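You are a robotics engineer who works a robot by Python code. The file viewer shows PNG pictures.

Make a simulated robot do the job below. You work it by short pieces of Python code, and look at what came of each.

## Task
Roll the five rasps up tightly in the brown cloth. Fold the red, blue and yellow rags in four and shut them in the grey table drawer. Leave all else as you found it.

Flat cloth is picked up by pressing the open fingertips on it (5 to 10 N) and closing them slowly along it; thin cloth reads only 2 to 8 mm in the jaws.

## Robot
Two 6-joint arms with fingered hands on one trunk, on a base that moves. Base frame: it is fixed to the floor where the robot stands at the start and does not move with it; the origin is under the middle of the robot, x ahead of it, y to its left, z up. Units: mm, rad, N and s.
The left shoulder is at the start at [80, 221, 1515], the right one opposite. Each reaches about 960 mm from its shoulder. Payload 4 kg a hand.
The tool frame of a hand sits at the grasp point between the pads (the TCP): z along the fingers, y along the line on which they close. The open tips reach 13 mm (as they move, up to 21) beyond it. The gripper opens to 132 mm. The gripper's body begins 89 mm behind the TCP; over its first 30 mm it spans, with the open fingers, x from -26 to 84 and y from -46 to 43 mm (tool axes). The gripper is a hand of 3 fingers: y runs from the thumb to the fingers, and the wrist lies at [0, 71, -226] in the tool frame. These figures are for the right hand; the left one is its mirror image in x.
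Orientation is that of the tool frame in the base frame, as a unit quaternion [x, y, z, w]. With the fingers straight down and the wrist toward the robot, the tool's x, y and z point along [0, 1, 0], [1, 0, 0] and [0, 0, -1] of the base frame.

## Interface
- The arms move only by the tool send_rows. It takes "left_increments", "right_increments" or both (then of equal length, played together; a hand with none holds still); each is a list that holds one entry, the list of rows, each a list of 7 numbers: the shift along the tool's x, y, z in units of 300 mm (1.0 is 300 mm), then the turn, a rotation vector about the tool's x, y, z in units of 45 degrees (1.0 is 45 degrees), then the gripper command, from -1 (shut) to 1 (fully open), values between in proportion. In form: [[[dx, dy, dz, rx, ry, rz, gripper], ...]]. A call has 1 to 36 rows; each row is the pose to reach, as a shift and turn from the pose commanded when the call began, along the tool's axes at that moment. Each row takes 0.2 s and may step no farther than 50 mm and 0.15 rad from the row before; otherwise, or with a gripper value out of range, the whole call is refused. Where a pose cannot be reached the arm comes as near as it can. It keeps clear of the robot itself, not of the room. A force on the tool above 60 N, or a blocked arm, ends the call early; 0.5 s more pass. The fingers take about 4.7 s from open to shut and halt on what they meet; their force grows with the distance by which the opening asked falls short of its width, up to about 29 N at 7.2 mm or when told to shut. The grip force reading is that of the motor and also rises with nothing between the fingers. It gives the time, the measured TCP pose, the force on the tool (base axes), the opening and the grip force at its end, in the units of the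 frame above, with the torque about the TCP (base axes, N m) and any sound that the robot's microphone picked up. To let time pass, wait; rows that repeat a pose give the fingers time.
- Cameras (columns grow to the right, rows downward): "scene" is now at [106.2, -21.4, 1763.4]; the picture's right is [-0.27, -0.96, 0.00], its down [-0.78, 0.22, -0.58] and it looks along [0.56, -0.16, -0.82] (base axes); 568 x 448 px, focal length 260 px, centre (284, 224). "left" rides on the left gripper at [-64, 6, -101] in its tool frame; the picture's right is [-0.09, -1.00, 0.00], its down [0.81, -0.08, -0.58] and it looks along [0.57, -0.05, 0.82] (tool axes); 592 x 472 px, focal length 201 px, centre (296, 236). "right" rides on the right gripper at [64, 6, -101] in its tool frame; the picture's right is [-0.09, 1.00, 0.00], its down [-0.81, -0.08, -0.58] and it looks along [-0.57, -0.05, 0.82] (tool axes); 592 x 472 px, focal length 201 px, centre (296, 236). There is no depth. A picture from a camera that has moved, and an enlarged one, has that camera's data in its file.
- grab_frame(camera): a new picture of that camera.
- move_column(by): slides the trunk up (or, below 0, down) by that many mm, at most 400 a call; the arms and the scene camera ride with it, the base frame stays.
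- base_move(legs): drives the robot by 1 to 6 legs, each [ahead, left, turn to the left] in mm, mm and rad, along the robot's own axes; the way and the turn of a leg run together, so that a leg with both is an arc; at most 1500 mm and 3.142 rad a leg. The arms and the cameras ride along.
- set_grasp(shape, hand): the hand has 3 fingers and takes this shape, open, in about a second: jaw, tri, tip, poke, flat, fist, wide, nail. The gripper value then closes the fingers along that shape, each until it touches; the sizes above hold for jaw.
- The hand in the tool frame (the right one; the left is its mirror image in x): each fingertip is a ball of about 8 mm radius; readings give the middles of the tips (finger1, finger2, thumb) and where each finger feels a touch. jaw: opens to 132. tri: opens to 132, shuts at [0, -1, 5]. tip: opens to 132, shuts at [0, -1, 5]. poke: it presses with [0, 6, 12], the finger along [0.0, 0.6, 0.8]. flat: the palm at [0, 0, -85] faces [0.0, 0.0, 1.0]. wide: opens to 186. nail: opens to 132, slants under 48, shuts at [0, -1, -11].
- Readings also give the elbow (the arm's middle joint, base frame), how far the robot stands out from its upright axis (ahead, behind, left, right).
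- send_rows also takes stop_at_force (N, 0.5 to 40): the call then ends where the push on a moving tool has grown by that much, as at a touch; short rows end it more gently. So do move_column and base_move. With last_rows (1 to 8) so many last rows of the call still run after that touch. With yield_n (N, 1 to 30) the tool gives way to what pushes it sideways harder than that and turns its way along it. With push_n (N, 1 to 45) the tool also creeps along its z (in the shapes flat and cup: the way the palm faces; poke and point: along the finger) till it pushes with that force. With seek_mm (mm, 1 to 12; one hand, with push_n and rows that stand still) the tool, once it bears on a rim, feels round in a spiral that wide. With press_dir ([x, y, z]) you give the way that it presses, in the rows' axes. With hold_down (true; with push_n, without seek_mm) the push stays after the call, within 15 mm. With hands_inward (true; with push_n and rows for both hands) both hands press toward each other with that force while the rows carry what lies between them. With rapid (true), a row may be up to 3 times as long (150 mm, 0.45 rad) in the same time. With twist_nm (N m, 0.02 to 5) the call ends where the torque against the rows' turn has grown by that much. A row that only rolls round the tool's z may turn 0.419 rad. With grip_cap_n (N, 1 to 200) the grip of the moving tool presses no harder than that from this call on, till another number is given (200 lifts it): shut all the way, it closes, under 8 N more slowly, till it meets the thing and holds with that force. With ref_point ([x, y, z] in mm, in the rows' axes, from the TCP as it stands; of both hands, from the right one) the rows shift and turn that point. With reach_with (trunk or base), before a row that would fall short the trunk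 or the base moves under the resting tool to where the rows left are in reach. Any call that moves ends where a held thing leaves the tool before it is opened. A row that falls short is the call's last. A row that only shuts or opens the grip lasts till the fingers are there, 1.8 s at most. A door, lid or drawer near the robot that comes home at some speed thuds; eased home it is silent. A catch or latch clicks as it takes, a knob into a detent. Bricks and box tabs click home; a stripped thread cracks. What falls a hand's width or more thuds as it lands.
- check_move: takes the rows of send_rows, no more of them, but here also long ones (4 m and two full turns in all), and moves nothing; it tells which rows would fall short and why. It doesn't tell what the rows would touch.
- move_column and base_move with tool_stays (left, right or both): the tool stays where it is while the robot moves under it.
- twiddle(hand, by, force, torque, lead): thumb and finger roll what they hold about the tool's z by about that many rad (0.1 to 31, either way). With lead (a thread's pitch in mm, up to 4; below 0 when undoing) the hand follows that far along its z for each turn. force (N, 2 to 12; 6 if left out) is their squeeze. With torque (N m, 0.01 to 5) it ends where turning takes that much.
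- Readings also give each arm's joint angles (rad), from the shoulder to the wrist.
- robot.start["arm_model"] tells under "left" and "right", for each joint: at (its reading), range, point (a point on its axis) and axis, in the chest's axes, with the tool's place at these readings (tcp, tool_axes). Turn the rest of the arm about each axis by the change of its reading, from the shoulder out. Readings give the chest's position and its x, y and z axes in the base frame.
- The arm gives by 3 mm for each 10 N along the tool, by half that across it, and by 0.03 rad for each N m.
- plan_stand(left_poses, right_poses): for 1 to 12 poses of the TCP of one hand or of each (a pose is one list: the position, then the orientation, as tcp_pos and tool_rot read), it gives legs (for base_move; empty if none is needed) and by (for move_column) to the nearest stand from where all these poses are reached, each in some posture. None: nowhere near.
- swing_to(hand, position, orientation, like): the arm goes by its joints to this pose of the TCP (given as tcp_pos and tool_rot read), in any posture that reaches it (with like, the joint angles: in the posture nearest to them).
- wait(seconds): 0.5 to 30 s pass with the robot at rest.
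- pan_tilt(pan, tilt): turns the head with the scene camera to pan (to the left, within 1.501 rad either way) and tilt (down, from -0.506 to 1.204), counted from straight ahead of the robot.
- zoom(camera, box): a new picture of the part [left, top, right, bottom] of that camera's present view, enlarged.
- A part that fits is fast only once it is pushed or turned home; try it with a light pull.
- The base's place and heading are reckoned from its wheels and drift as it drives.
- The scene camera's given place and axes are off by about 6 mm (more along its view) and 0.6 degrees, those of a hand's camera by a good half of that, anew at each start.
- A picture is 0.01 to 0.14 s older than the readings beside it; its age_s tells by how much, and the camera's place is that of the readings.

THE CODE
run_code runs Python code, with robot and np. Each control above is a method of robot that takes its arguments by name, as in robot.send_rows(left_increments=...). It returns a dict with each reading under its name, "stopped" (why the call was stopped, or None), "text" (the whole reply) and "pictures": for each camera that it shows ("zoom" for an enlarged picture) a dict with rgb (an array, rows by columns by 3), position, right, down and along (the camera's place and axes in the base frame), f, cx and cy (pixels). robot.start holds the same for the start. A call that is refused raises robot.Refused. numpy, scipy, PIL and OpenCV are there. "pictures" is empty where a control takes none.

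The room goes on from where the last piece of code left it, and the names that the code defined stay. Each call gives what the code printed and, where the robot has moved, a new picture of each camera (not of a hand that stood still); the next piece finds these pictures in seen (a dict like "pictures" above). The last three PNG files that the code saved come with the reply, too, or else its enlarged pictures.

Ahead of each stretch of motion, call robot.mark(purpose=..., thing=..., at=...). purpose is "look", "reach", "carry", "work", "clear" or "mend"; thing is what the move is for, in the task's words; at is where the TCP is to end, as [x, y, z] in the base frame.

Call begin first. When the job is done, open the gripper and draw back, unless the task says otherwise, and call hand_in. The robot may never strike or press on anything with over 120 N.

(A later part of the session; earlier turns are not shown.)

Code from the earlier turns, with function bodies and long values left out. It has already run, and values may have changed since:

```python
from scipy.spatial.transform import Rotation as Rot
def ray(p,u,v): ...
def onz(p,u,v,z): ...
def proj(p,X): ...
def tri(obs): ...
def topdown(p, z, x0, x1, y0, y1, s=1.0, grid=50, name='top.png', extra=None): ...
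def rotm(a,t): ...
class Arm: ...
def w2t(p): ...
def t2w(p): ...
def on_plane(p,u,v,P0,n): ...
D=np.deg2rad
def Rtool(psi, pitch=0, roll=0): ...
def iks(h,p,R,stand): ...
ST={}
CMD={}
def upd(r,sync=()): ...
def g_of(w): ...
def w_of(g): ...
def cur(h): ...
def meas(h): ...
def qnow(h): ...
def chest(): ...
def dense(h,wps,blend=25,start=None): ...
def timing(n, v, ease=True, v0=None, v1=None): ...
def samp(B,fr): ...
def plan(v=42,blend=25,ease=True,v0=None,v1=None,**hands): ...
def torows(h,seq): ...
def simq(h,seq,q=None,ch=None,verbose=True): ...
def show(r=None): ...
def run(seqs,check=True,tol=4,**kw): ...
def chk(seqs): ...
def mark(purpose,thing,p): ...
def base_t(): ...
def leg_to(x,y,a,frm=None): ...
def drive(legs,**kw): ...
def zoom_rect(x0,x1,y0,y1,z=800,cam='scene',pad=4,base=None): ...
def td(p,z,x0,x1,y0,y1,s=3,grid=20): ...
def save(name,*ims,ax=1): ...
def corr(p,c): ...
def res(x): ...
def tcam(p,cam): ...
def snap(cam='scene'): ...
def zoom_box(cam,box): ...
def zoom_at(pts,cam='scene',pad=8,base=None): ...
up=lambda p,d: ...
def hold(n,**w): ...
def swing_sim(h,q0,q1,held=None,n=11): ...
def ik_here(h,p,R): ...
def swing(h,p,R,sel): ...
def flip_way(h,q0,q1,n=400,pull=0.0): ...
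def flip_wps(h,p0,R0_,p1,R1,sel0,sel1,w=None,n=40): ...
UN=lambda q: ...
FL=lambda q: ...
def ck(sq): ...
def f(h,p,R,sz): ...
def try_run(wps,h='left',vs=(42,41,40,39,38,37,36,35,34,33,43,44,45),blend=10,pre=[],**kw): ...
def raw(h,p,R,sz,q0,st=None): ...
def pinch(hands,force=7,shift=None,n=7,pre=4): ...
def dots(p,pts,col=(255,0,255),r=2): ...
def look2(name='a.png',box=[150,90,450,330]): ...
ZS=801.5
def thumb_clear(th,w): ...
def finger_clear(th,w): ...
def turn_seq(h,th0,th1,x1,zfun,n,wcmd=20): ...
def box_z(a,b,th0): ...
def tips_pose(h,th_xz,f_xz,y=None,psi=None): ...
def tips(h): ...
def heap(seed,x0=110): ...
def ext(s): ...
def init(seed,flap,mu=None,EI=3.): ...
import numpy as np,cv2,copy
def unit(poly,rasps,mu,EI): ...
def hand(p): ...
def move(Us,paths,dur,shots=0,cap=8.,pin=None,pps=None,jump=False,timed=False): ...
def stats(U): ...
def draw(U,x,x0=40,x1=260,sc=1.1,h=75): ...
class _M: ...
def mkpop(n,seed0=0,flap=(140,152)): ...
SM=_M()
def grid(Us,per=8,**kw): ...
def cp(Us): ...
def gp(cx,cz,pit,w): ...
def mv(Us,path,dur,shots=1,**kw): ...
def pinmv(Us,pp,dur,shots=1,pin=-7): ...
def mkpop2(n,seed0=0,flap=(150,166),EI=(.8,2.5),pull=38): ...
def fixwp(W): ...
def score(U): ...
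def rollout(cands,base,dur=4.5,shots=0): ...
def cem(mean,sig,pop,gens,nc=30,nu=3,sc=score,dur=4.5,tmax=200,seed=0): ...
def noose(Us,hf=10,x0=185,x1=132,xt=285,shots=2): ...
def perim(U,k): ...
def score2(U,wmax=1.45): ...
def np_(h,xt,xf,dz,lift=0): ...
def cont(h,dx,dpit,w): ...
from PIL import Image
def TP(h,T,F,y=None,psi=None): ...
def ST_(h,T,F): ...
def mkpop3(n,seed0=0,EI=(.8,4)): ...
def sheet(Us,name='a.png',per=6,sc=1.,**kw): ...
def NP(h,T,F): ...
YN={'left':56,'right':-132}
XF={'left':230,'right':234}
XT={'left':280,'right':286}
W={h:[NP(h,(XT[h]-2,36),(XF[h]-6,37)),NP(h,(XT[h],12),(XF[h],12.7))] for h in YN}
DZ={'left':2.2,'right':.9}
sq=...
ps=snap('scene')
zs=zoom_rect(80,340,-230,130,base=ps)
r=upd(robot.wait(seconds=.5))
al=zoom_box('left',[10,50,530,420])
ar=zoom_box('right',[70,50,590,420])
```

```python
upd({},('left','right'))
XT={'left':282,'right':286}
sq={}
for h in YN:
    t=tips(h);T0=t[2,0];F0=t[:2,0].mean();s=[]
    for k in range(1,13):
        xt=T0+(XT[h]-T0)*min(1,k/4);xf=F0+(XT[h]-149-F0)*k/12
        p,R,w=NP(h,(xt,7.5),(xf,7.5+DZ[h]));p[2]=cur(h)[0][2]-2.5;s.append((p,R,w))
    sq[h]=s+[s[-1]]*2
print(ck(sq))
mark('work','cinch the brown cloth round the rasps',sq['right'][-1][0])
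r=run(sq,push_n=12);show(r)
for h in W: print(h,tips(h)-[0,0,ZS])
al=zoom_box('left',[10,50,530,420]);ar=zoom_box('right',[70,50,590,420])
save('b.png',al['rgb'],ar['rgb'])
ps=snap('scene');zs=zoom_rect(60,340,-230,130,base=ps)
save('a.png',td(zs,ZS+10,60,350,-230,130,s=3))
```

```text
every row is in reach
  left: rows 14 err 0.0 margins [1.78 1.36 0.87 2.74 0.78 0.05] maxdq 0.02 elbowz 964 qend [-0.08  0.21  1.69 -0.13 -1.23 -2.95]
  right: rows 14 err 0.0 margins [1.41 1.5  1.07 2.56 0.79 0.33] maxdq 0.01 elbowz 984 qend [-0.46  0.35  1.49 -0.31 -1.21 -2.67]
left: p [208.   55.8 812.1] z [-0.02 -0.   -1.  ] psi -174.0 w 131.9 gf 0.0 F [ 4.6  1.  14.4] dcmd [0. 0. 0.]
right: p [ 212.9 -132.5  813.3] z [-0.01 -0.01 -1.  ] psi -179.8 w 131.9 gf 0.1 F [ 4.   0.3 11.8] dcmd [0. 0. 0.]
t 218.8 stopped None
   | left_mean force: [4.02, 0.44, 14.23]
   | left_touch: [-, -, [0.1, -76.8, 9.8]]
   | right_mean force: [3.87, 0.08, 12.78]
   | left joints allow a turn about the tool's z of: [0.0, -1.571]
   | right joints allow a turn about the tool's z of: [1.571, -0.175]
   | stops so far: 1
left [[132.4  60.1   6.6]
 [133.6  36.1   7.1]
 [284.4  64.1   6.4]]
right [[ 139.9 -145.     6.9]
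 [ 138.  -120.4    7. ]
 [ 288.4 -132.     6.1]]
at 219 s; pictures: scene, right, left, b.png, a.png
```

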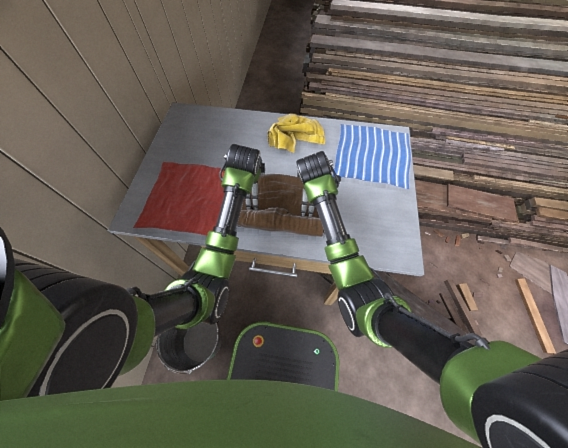

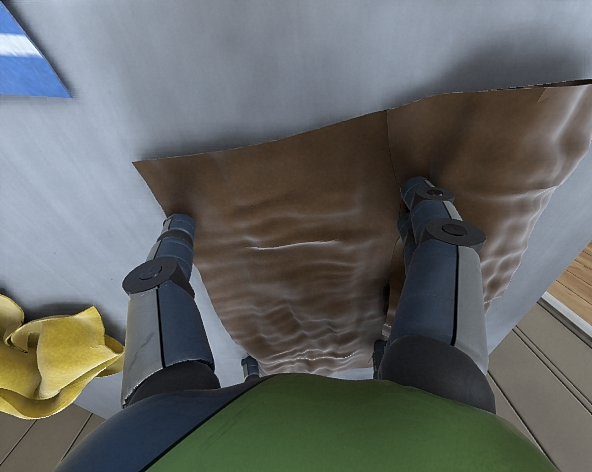

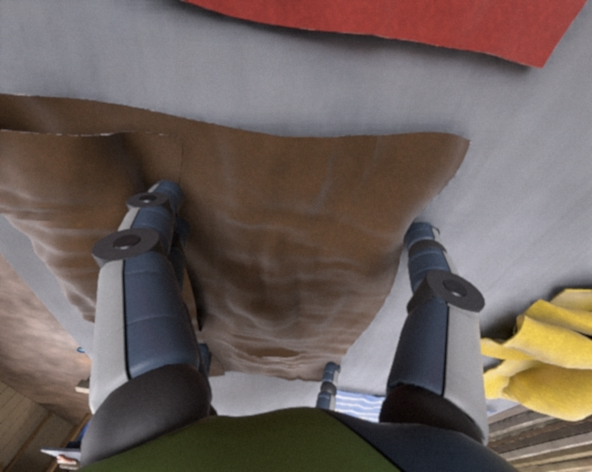

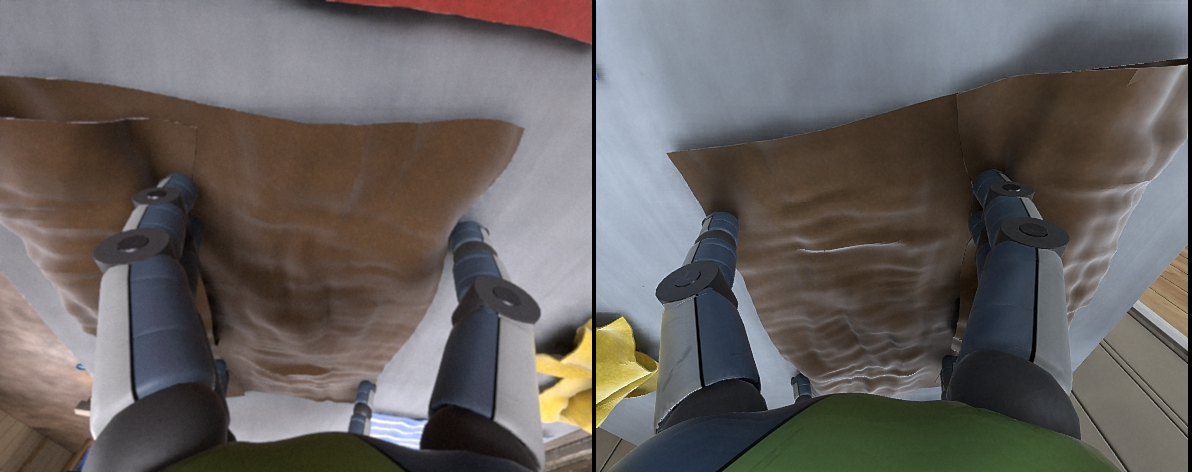

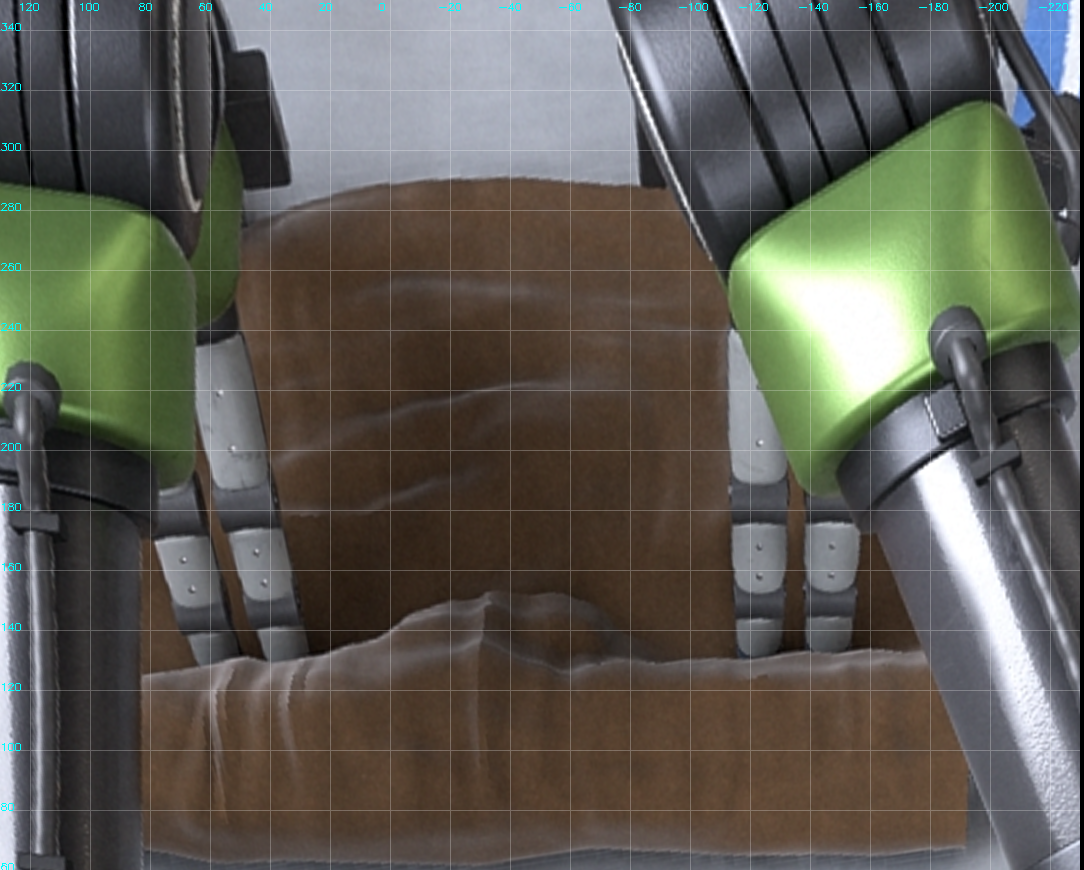

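```python
save('a.png',td(al,ZS+2,60,330,-215,130,s=2.8),td(ar,ZS+2,60,330,-215,130,s=2.8),ax=0)
z1=zoom_box('left',[0,60,240,260]);z2=zoom_box('right',[352,50,592,250])
z3=zoom_box('left',[150,300,370,420]);z4=zoom_box('right',[220,280,440,400])
Image.fromarray(np.vstack([np.hstack([z1['rgb'],z2['rgb']]),np.hstack([z3['rgb'],z4['rgb']])])).save('c.png')
```

```text
at 219 s; pictures: a.png, c.png
```

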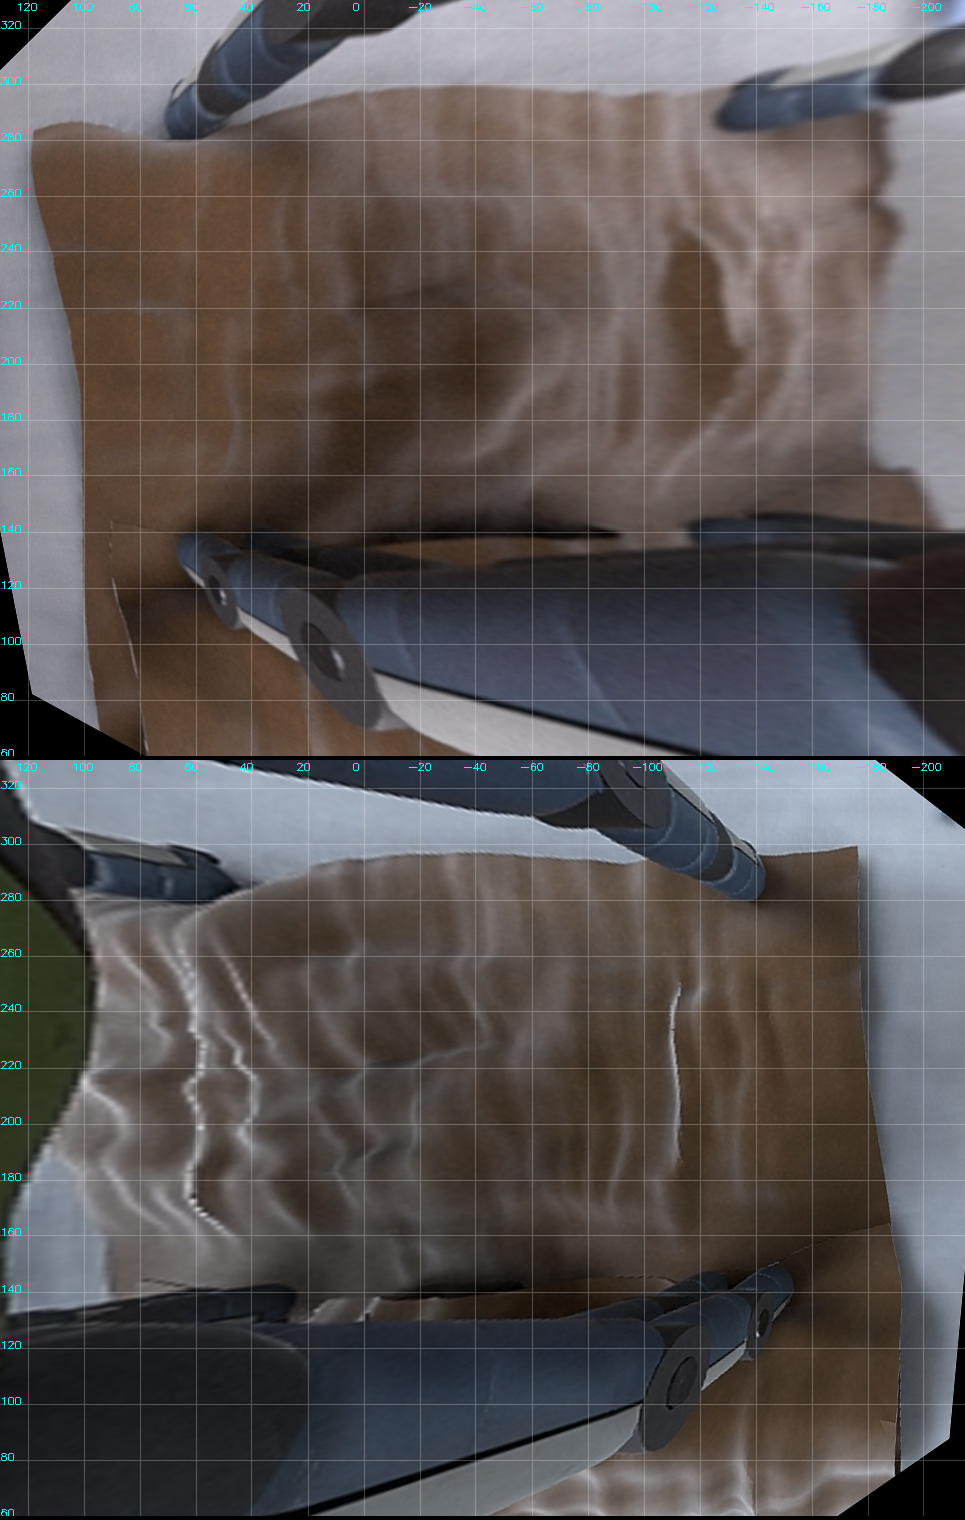

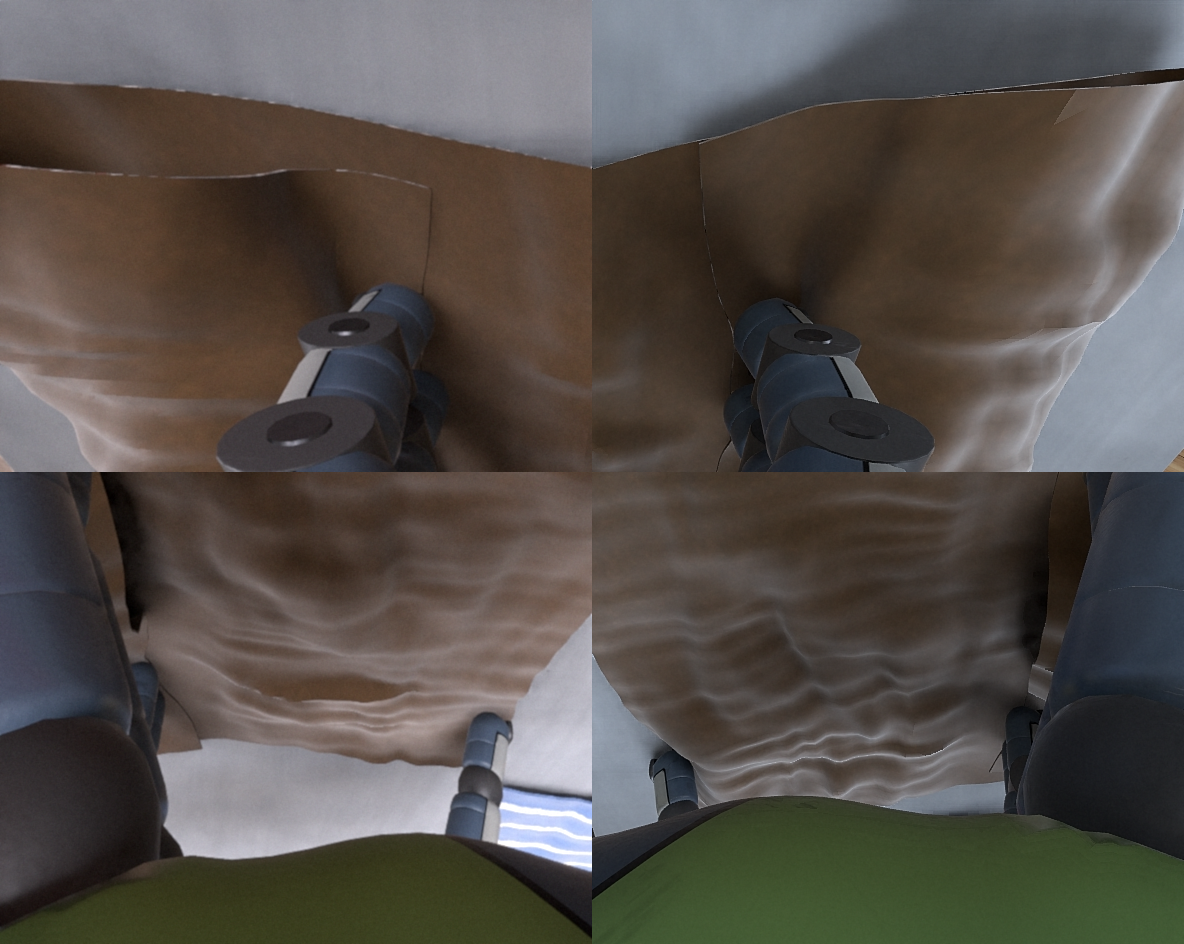

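```python
upd({},('left','right'))
YN={'left':34,'right':-120};PN_={'left':187,'right':180}
XT={'left':277,'right':283};DZ={'left':1.6,'right':.7}
sq={}
for h in YN:
    p,R,w=cur(h)
    wp=[(p+[1,0,13],R,w-3),(NP(h,(XT[h]+2,26),(XT[h]-100,28))),NP(h,(XT[h],24),(XT[h]-67,25)),NP(h,(XT[h],11),(XT[h]-67,11+DZ[h]))]
    B1=dense(h,wp[:1],blend=0);B2=dense(h,wp[1:3],blend=4,start=wp[0]);B3=dense(h,wp[3:],blend=0,start=wp[2])
    sq[h]=samp(B1,[.45,1])+samp(B2,np.arange(1,13)/12)+samp(B3,[.4,.75,1])
print(ck(sq));print([round(s[2]) for s in sq['right']])
mark('reach','tail of the brown cloth',sq['right'][-1][0])
r=run(sq);show(r)
for h in W: print(h,tips(h)-[0,0,ZS])
al=zoom_box('left',[10,50,530,420]);ar=zoom_box('right',[70,50,590,420])
save('b.png',al['rgb'],ar['rgb'])
ps=snap('scene');zs=zoom_rect(40,340,-230,130,base=ps)
save('a.png',td(zs,ZS+10,40,330,-230,130,s=3))
```

```text
every row is in reach
[131, 129, 123, 116, 110, 104, 97, 91, 85, 78, 71, 64, 57, 50, 50, 50, 50]
  left: rows 17 err 0.0 margins [1.74 1.37 0.85 2.7  0.73 0.04] maxdq 0.02 elbowz 965 qend [-0.12  0.32  1.56 -0.17 -1.22 -2.89]
  right: rows 17 err 0.1 margins [1.41 1.51 1.05 2.56 0.76 0.32] maxdq 0.02 elbowz 985 qend [-0.45  0.46  1.33 -0.3  -1.18 -2.66]
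left: p [241.5  34.6 814.6] z [-0.02  0.01 -1.  ] psi -173.0 w 49.1 gf 0.2 F [-2.2 -0.4  7.4] dcmd [-1.6  0.6 -3.3]
right: p [ 246.5 -120.   814.3] z [-0.01  0.   -1.  ] psi -179.9 w 49.3 gf 0.0 F [-0.2  0.1  5.5] dcmd [-2.5  0.  -3.2]
t 222.9 stopped None
   | left_touch: [-, -, [1.8, -35.1, 13.7]]
   | left joints allow a turn about the tool's z of: [0.0, -1.745]
   | right joints allow a turn about the tool's z of: [2.094, -0.175]
   | stops so far: 1
left [[206.8  42.5   7.8]
 [210.4  19.1   8. ]
 [273.2  38.4   8.5]]
right [[ 214.  -132.3    7.7]
 [ 213.5 -108.2    8.4]
 [ 279.6 -119.7    9.4]]
at 223 s; pictures: scene, right, left, b.png, a.png
```

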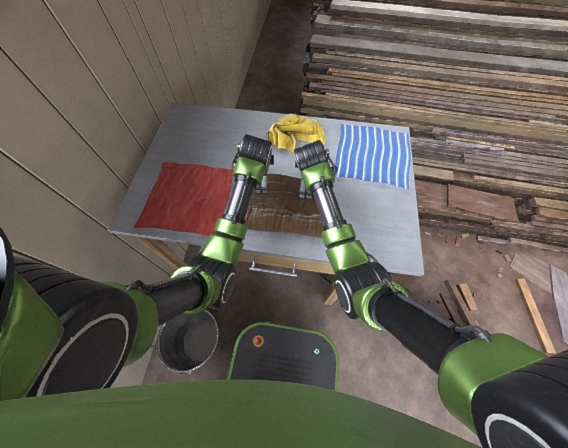

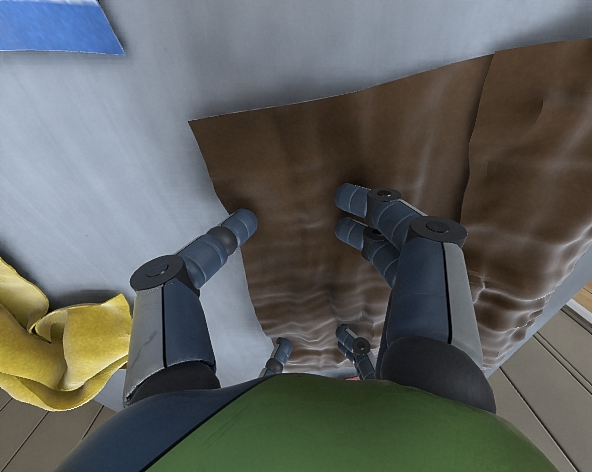

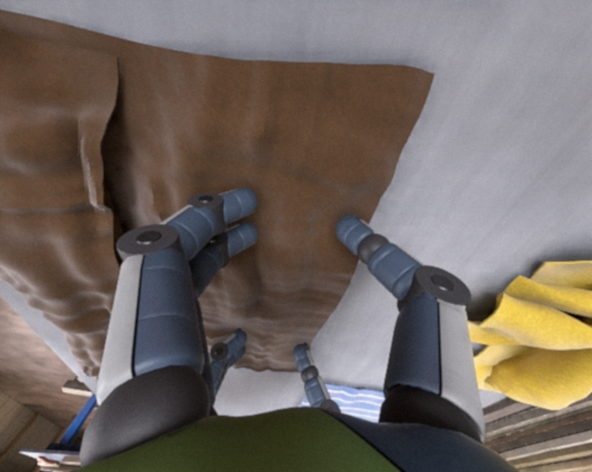

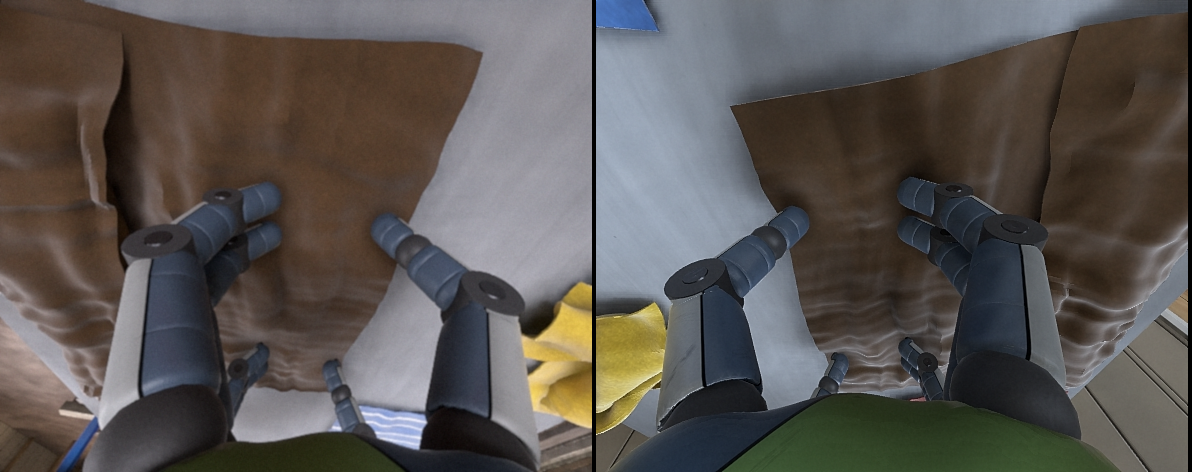

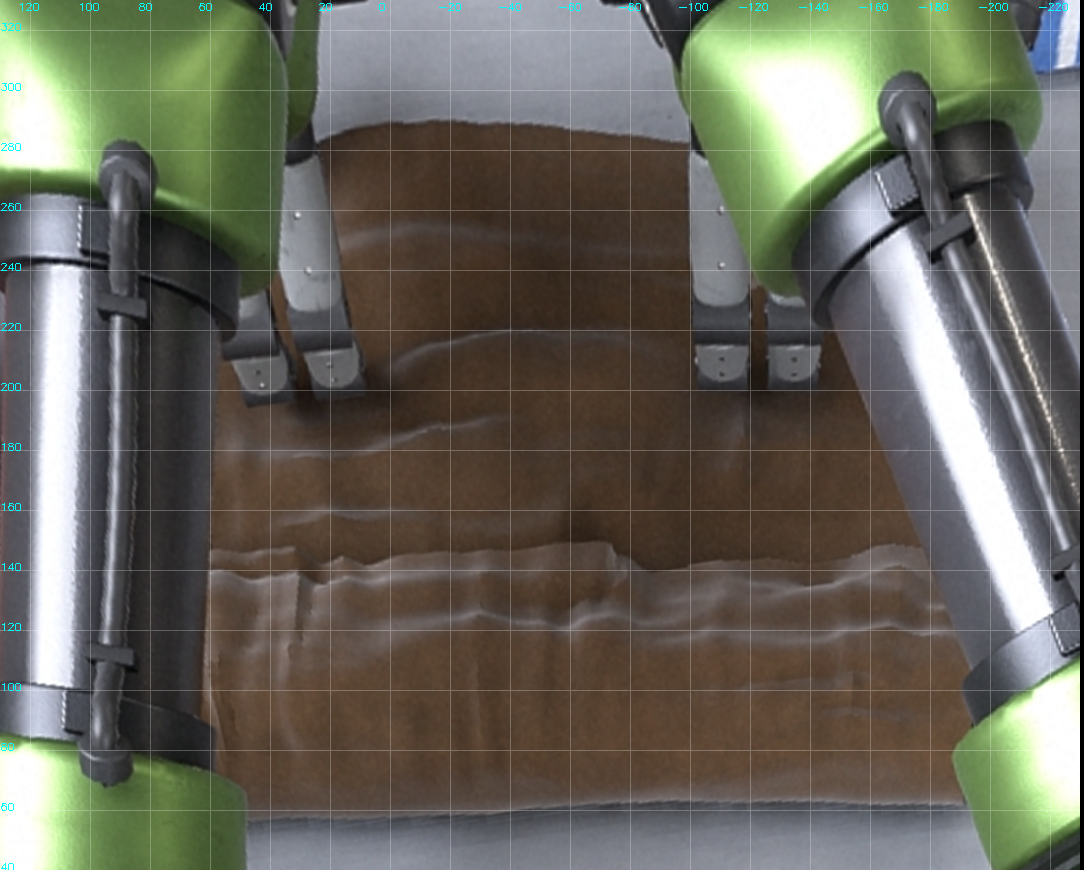

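```python
def sync(hs=('left','right')):
    for h in hs:
        p=np.array(ST[h+'_tcp_pos'],float);R=Rot.from_quat(ST[h+'_tool_rot']).as_matrix();F=np.array(ST[h+'_contact_force'],float)
        if np.linalg.norm(F)<2.5:F=F*0
        z=R[:,2];CMD[h][0]=p-.15*F-.15*(F@z)*z;CMD[h][1]=R
sync()
def pinch2(hs,force=10,keep='fingers',n=10,pre=3,cap=30,frac=1.):
    sq={}
    for h in hs:
        p,R,w=cur(h);y=R[:,1].copy();y[2]=0;y/=np.linalg.norm(y)
        k_={'fingers':1,'thumb':-1,'mid':0}[keep if isinstance(keep,str) else keep[h]]
        d=y*w/2*k_*frac
        sq[h]=[(p,R,w)]*pre+[(p+d*k/n,R,w*(1-k/n)) for k in range(1,n+1)]+[(p+d,R,0)]*2
    r=run(sq,check=False,push_n=force,grip_cap_n=cap);sync(hs);show(r);return r
mark('work','pinch up the tail of the brown cloth',cur('right')[0]-[25,0,0])
r=pinch2(('left','right'))
for h in W: print(h,tips(h)-[0,0,ZS])
al=zoom_box('left',[130,50,480,400]);ar=zoom_box('right',[110,50,460,400])
save('b.png',al['rgb'],ar['rgb'])
```

```text
left: p [217.6  30.9 810.9] z [-0.02  0.   -1.  ] psi -173.0 w 10.6 gf 28.7 F [2.4 0.1 8.8] dcmd [0.4 0.  2.6]
right: p [ 223.1 -120.6  810.3] z [-0.01  0.   -1.  ] psi -179.9 w 10.4 gf 29.2 F [ 2.3 -0.4 10.6] dcmd [ 0.3 -0.1  3.2]
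t 226.2 stopped None
   | left_mean force: [2.32, -0.36, 9.15]
   | right_mean force: [2.3, 0.03, 8.53]
   | left joints allow a turn about the tool's z of: [0.0, -1.571]
   | right joints allow a turn about the tool's z of: [1.745, -0.175]
   | stops so far: 1
left [[211.1  42.2   7.4]
 [213.5  18.3   7.7]
 [222.7  31.2   9.2]]
right [[ 216.9 -132.3    7.3]
 [ 218.2 -108.9    7.5]
 [ 228.5 -120.9   10.5]]
at 226 s; pictures: scene, right, left, b.png
```

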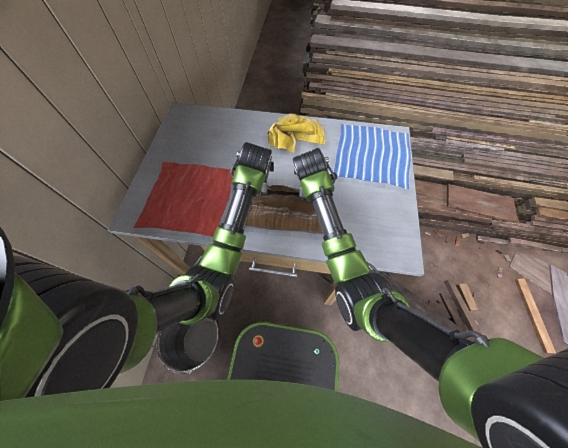

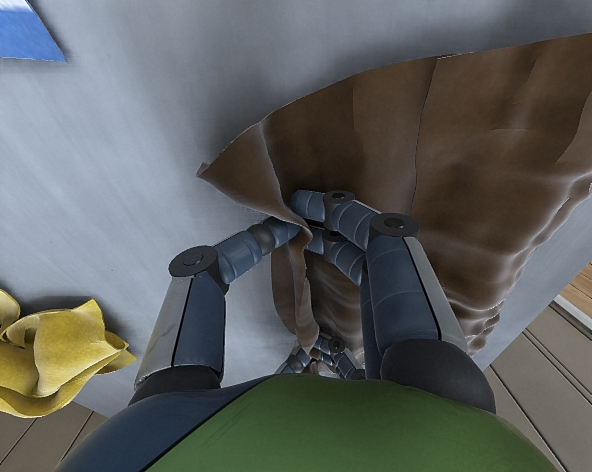

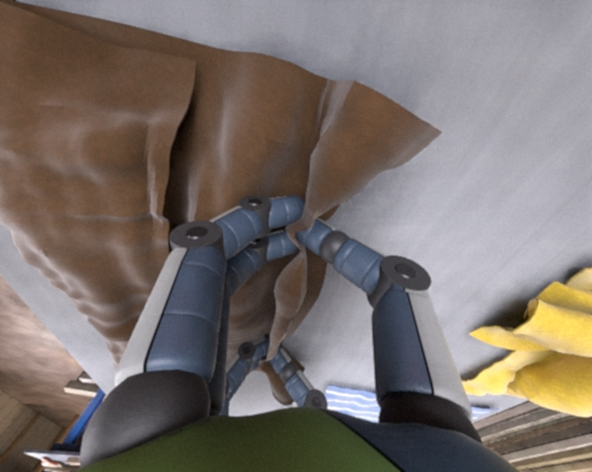

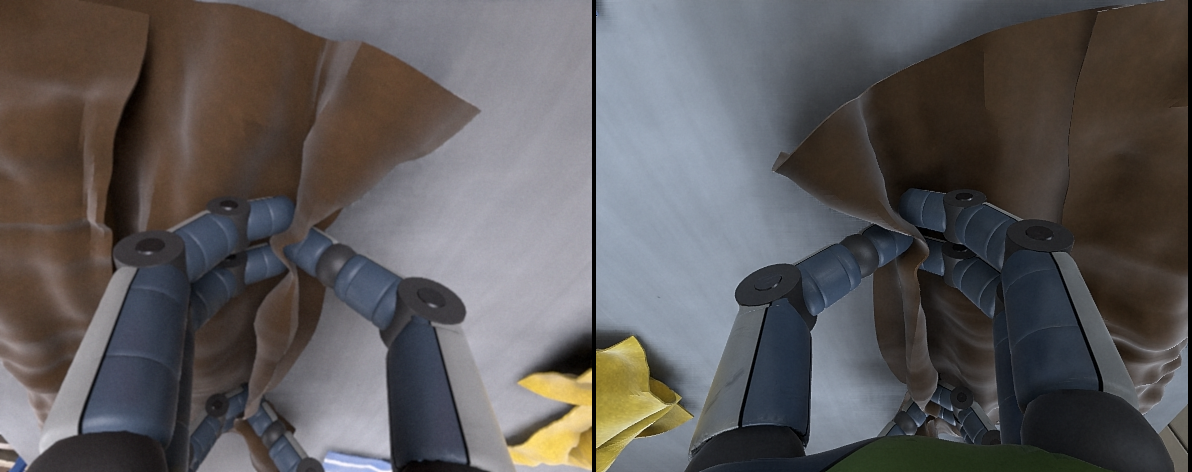

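```python
def mkpop4(n,seed0=0,EI=(1.2,4)):
    Us=[]
    for i in range(n):
        rg=np.random.default_rng(3000+seed0+i)
        mu=dict(fc=rg.uniform(.8,1.2),ct=rg.uniform(.3,.5),cc=rg.uniform(.7,1.1),rc=rg.uniform(.4,.9),rr=rg.uniform(.3,.6))
        sides=[0,1,0,1,0] if i%3==0 else ([0,0,0,1,1] if i%3==1 else rg.permutation([0,0,0,1,1]))
        xs=[(75,9),(96,9),(117,9),(85,25),(106,25)]
        ra=[(x+rg.normal()*.3,z,rg.normal()*.05,sd) for (x,z),sd in zip(xs,sides)]
        Us.append(SM.unit([(140,14),(120,35),(72,36),(61,18),(65,.8),(600,.8)],ra,mu,rg.uniform(*EI)))
    SM.move(Us,[[(200,260,90,260)]]*n,.8,1,jump=True);return Us
P5=mkpop4(9)
print(np.round([np.ravel(SM.stats(U)) for U in P5[:4]],1))
U=P5[0];xs=U['z'][U['cl'][0]].real;ip=int(np.argmin(np.abs(xs[35:]-240)))+35;print(ip,xs[ip])
def env_path(ex,L=112):
    P=[]
    for a in (20,45,70,90): P.append((127+(L+ex*min(1,a/70))*np.cos(D(a)),(L+ex*min(1,a/70))*np.sin(D(a))))
    for a in (115,140,165): P.append((122+(L-24+ex)*np.cos(D(a)),24+(L-24+ex)*np.sin(D(a))))
    return P
res_={}
for ex in (-4,6,18):
    Us=cp(P5);P=env_path(ex)
    pinmv(Us,P[:4],1.4,1,pin=ip);pinmv(Us,P[4:],1.2,1,pin=ip);pinmv(Us,[(P[-1][0],20)],.4,0,pin=ip)
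    SM.move(Us,[[tuple(U['pose'])] for U in Us],.8,1);res_[ex]=Us
    print(ex,np.round(np.mean([np.mean(SM.stats(U),0) for U in Us],0),2))
sheet([res_[e][i] for e in res_ for i in range(3)],per=4,x0=-30,x1=300,h=135,sc=1)
```

```text
[[ 65.1 126.7  29.5   1.   55.6 137.7  31.5 289.3   1.   68.3 123.8  29.5   1.   56.9 132.4  31.1 289.3   1. ]
 [ 65.  126.9  19.5   1.   53.5 142.3  24.3 289.2   1.   67.9 124.   19.5   1.   54.7 133.1  25.9 289.1   1. ]
 [ 65.  126.4  29.5   1.   56.  135.7  31.  289.2   1.   68.  123.6  29.9   1.   55.3 131.9  31.1 289.4   1. ]
 [ 64.8 127.7  30.1   1.   53.2 134.4  31.4 289.2   0.9  67.9 124.8  29.7   1.   56.4 131.6  30.9 289.2   1. ]]
58 239.29782540198485
-4 [ 66.53 125.49  25.68   1.53  18.74 132.    35.74  28.32   1.33]
6 [ 66.52 125.18  25.05   1.51   4.74 129.22  30.97   4.44   1.25]
18 [ 69.32 125.22  25.45   1.46   3.37 127.04  28.89  -7.97   1.19]
at 226 s; pictures: a.png
```

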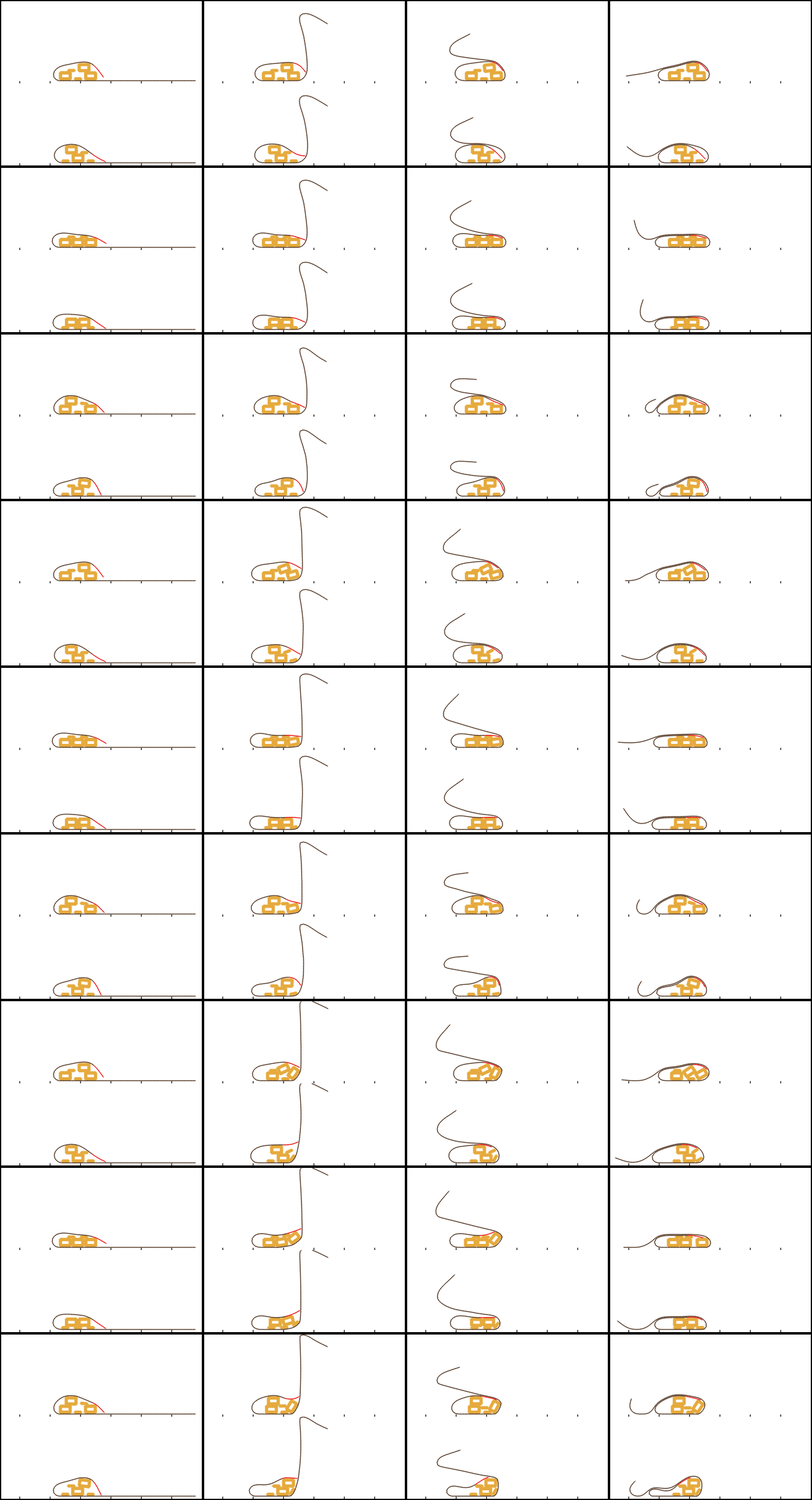

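```python
def TIP(h,x,hh,pit,w=0,y=None,psi=None):
    R=Rtool(PN_[h] if psi is None else psi,pit);p=np.array([x,0,ZS+hh])-R@np.array([0,0,2.]);p[1]=cur(h)[0][1] if y is None else y
    return p,R,w
XH={'left':121,'right':126};L=100
W={}
for h in YN:
    x0=XH[h];wp=[]
    for a,pit in((20,0),(45,-4),(70,-11),(90,-18)): wp.append(TIP(h,x0+(L-4+4*a/90)*np.cos(D(a)),L*np.sin(D(a)),pit))
    for a,pit in((115,-28),(140,-39),(165,-50)): wp.append(TIP(h,x0-3+(L-23)*np.cos(D(a)),24+(L-23)*np.sin(D(a)),pit))
    W[h]=wp
sq=plan(**W,v=20,blend=10,v0=6)
print(ck(sq));print([np.round(s[0]).tolist() for s in sq['right'][::3]])
mark('work','wind the tail of the brown cloth over the rasps',W['right'][-1][0])
r=run(sq);show(r)
al=zoom_box('left',[80,30,530,400]);ar=zoom_box('right',[60,30,510,400])
save('b.png',al['rgb'],ar['rgb'])
```

```text
every row is in reach
[[222.0, -121.0, 813.0], [205.0, -121.0, 857.0], [163.0, -121.0, 895.0], [116.0, -121.0, 902.0], [82.0, -121.0, 892.0], [59.0, -121.0, 870.0], [48.0, -121.0, 849.0]]
  left: rows 20 err 0.1 margins [1.42 0.52 0.23 1.18 0.68 0.11] maxdq 0.27 elbowz 947 qend [-0.45 -0.64  2.14 -1.68 -0.53 -1.35]
  right: rows 20 err 0.0 margins [0.82 0.86 0.45 1.33 0.67 0.33] maxdq 0.12 elbowz 947 qend [-1.04 -0.29  1.93 -1.53 -1.05 -1.64]
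left: p [ 40.9  30.5 845.4] z [ 0.77  0.   -0.64] psi -168.9 w 8.8 gf 28.9 F [-1.7  0.3  2.3] dcmd [-1.2 -0.4 -1.3]
right: p [  45.5 -119.5  844.7] z [ 0.77 -0.   -0.64] psi -179.9 w 8.6 gf 28.8 F [-1.3  1.6  2. ] dcmd [-1.6  1.1 -2. ]
t 230.8 stopped None
   | left joints allow a turn about the tool's z of: [0.349, -5.585]
   | right joints allow a turn about the tool's z of: [1.745, -0.873]
   | stops so far: 1
at 232 s; pictures: scene, right, left, b.png
```

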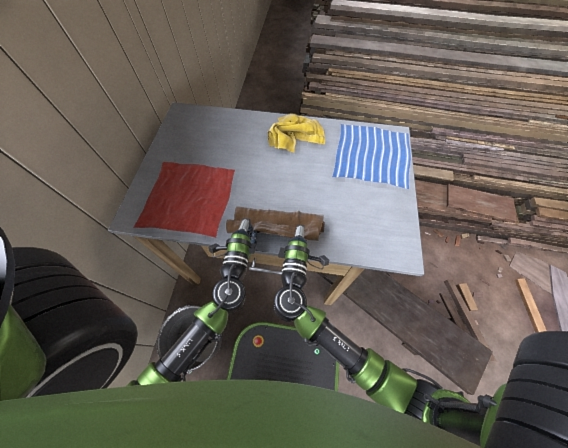

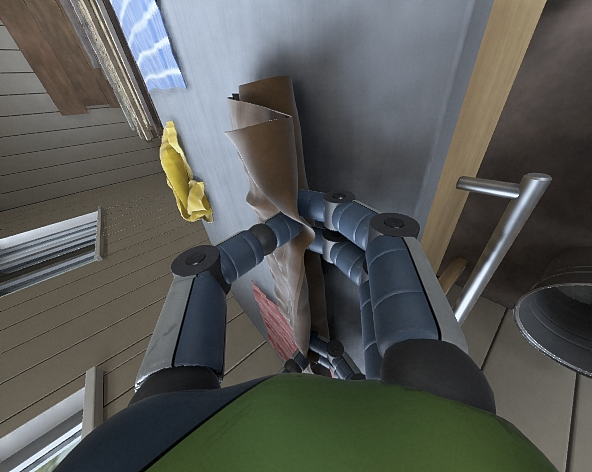

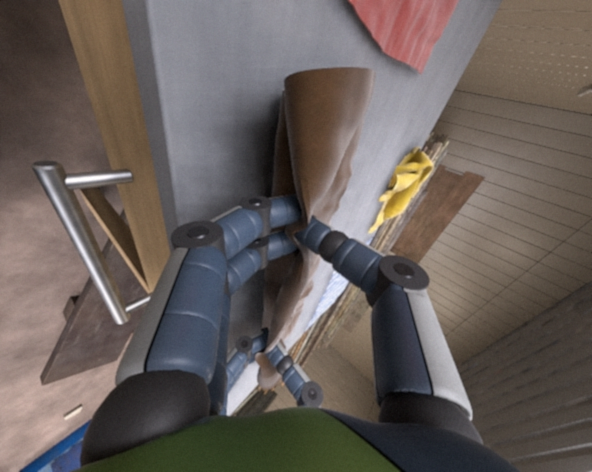

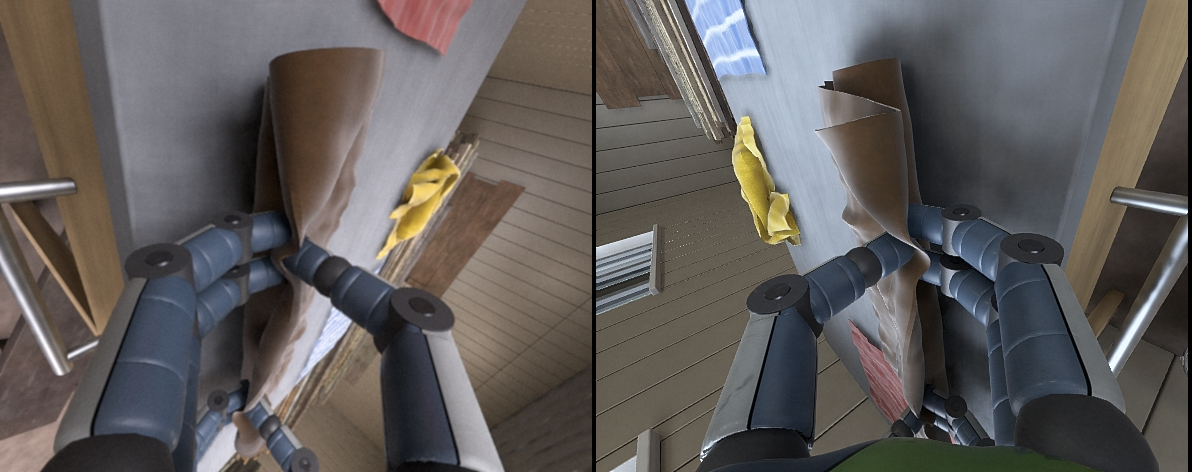

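```python
ps=snap('scene');zs=zoom_rect(-10,170,-220,140,base=ps)
save('a.png',td(zs,ZS+20,-10,170,-230,140,s=3))
save('b.png',np.array(Image.fromarray(zs['rgb']).resize((1136,896),Image.LANCZOS)))
```

```text
at 232 s; pictures: a.png, b.png
```

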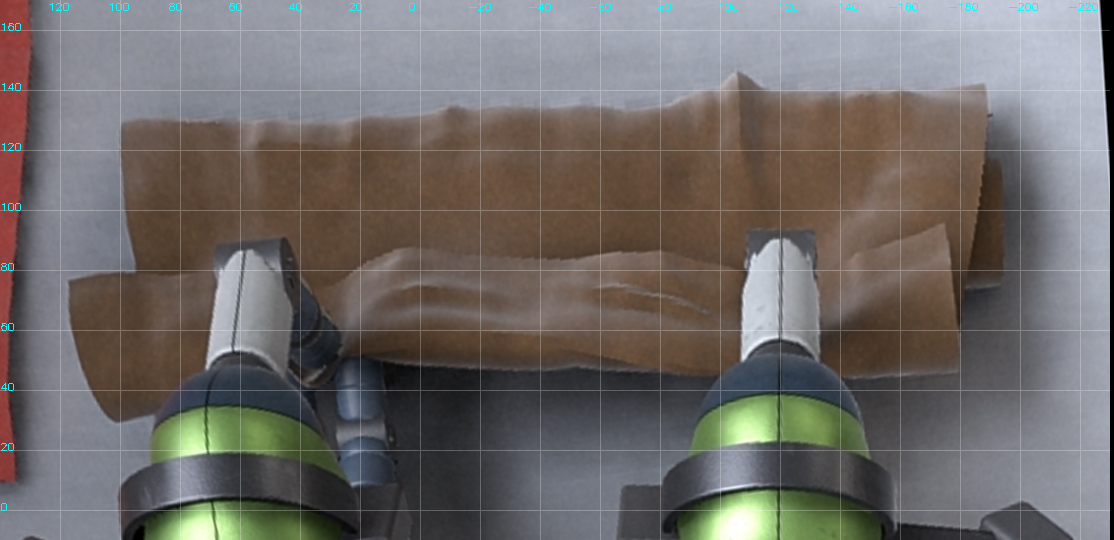

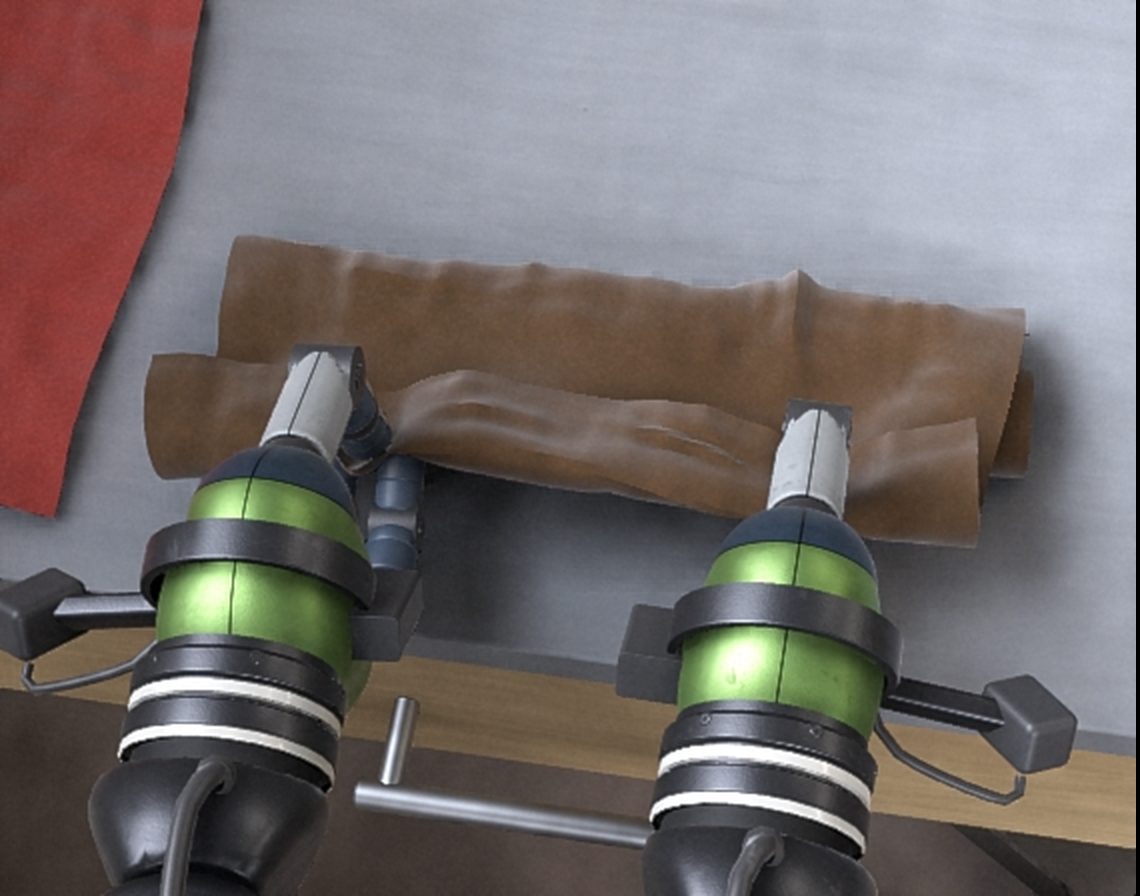

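```python
sync()
sq={}
for h in YN:
    x0=XH[h]-121
    a=TIP(h,40+x0,32,-50,0);b=TIP(h,36+x0,34,-50,26);c=TIP(h,-8+x0,42,-48,34);d=TIP(h,-5+x0,85,-35,60)
    sq[h]=samp(dense(h,[a],0),[.5,1])+samp(dense(h,[b],0,start=a),np.arange(1,6)/5)+samp(dense(h,[c,d],12,start=b),np.cumsum([1,2,3,3,3,3,2.5,1.5])/19)
print(ck(sq))
mark('clear','tail of the brown cloth',sq['right'][-1][0])
r=run(sq);show(r)
al=zoom_box('left',[80,30,530,400]);ar=zoom_box('right',[60,30,510,400])
save('b.png',al['rgb'],ar['rgb'])
ps=snap('scene');zs=zoom_rect(-10,170,-220,140,base=ps)
save('a.png',td(zs,ZS+15,-10,170,-230,140,s=3))
```

```text
every row is in reach
  left: rows 15 err 0.1 margins [1.24 0.4  0.13 1.13 1.28 0.89] maxdq 0.21 elbowz 999 qend [-0.51 -0.69  2.44 -0.93 -0.73 -2.11]
  right: rows 15 err 0.1 margins [0.67 0.81 0.36 1.31 0.77 0.95] maxdq 0.10 elbowz 953 qend [-1.1  -0.29  2.2  -1.14 -1.24 -2.05]
left: p [ -7.   30.5 888.6] z [ 0.57  0.   -0.82] psi -171.3 w 59.9 gf 0.0 F [-1.9  0.6  1.2] dcmd [-0.9  0.   0.5]
right: p [  -1.3 -120.1  888.1] z [ 0.57 -0.01 -0.82] psi -179.9 w 59.6 gf 0.1 F [0.5 0.8 1.4] dcmd [-0.1 -0.4 -0. ]
t 236.6 stopped None
   | left joints allow a turn about the tool's z of: [0.175, -1.745]
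   | right joints allow a turn about the tool's z of: [1.047, -0.698]
   | stops so far: 1
at 237 s; pictures: scene, right, left, b.png, a.png
```

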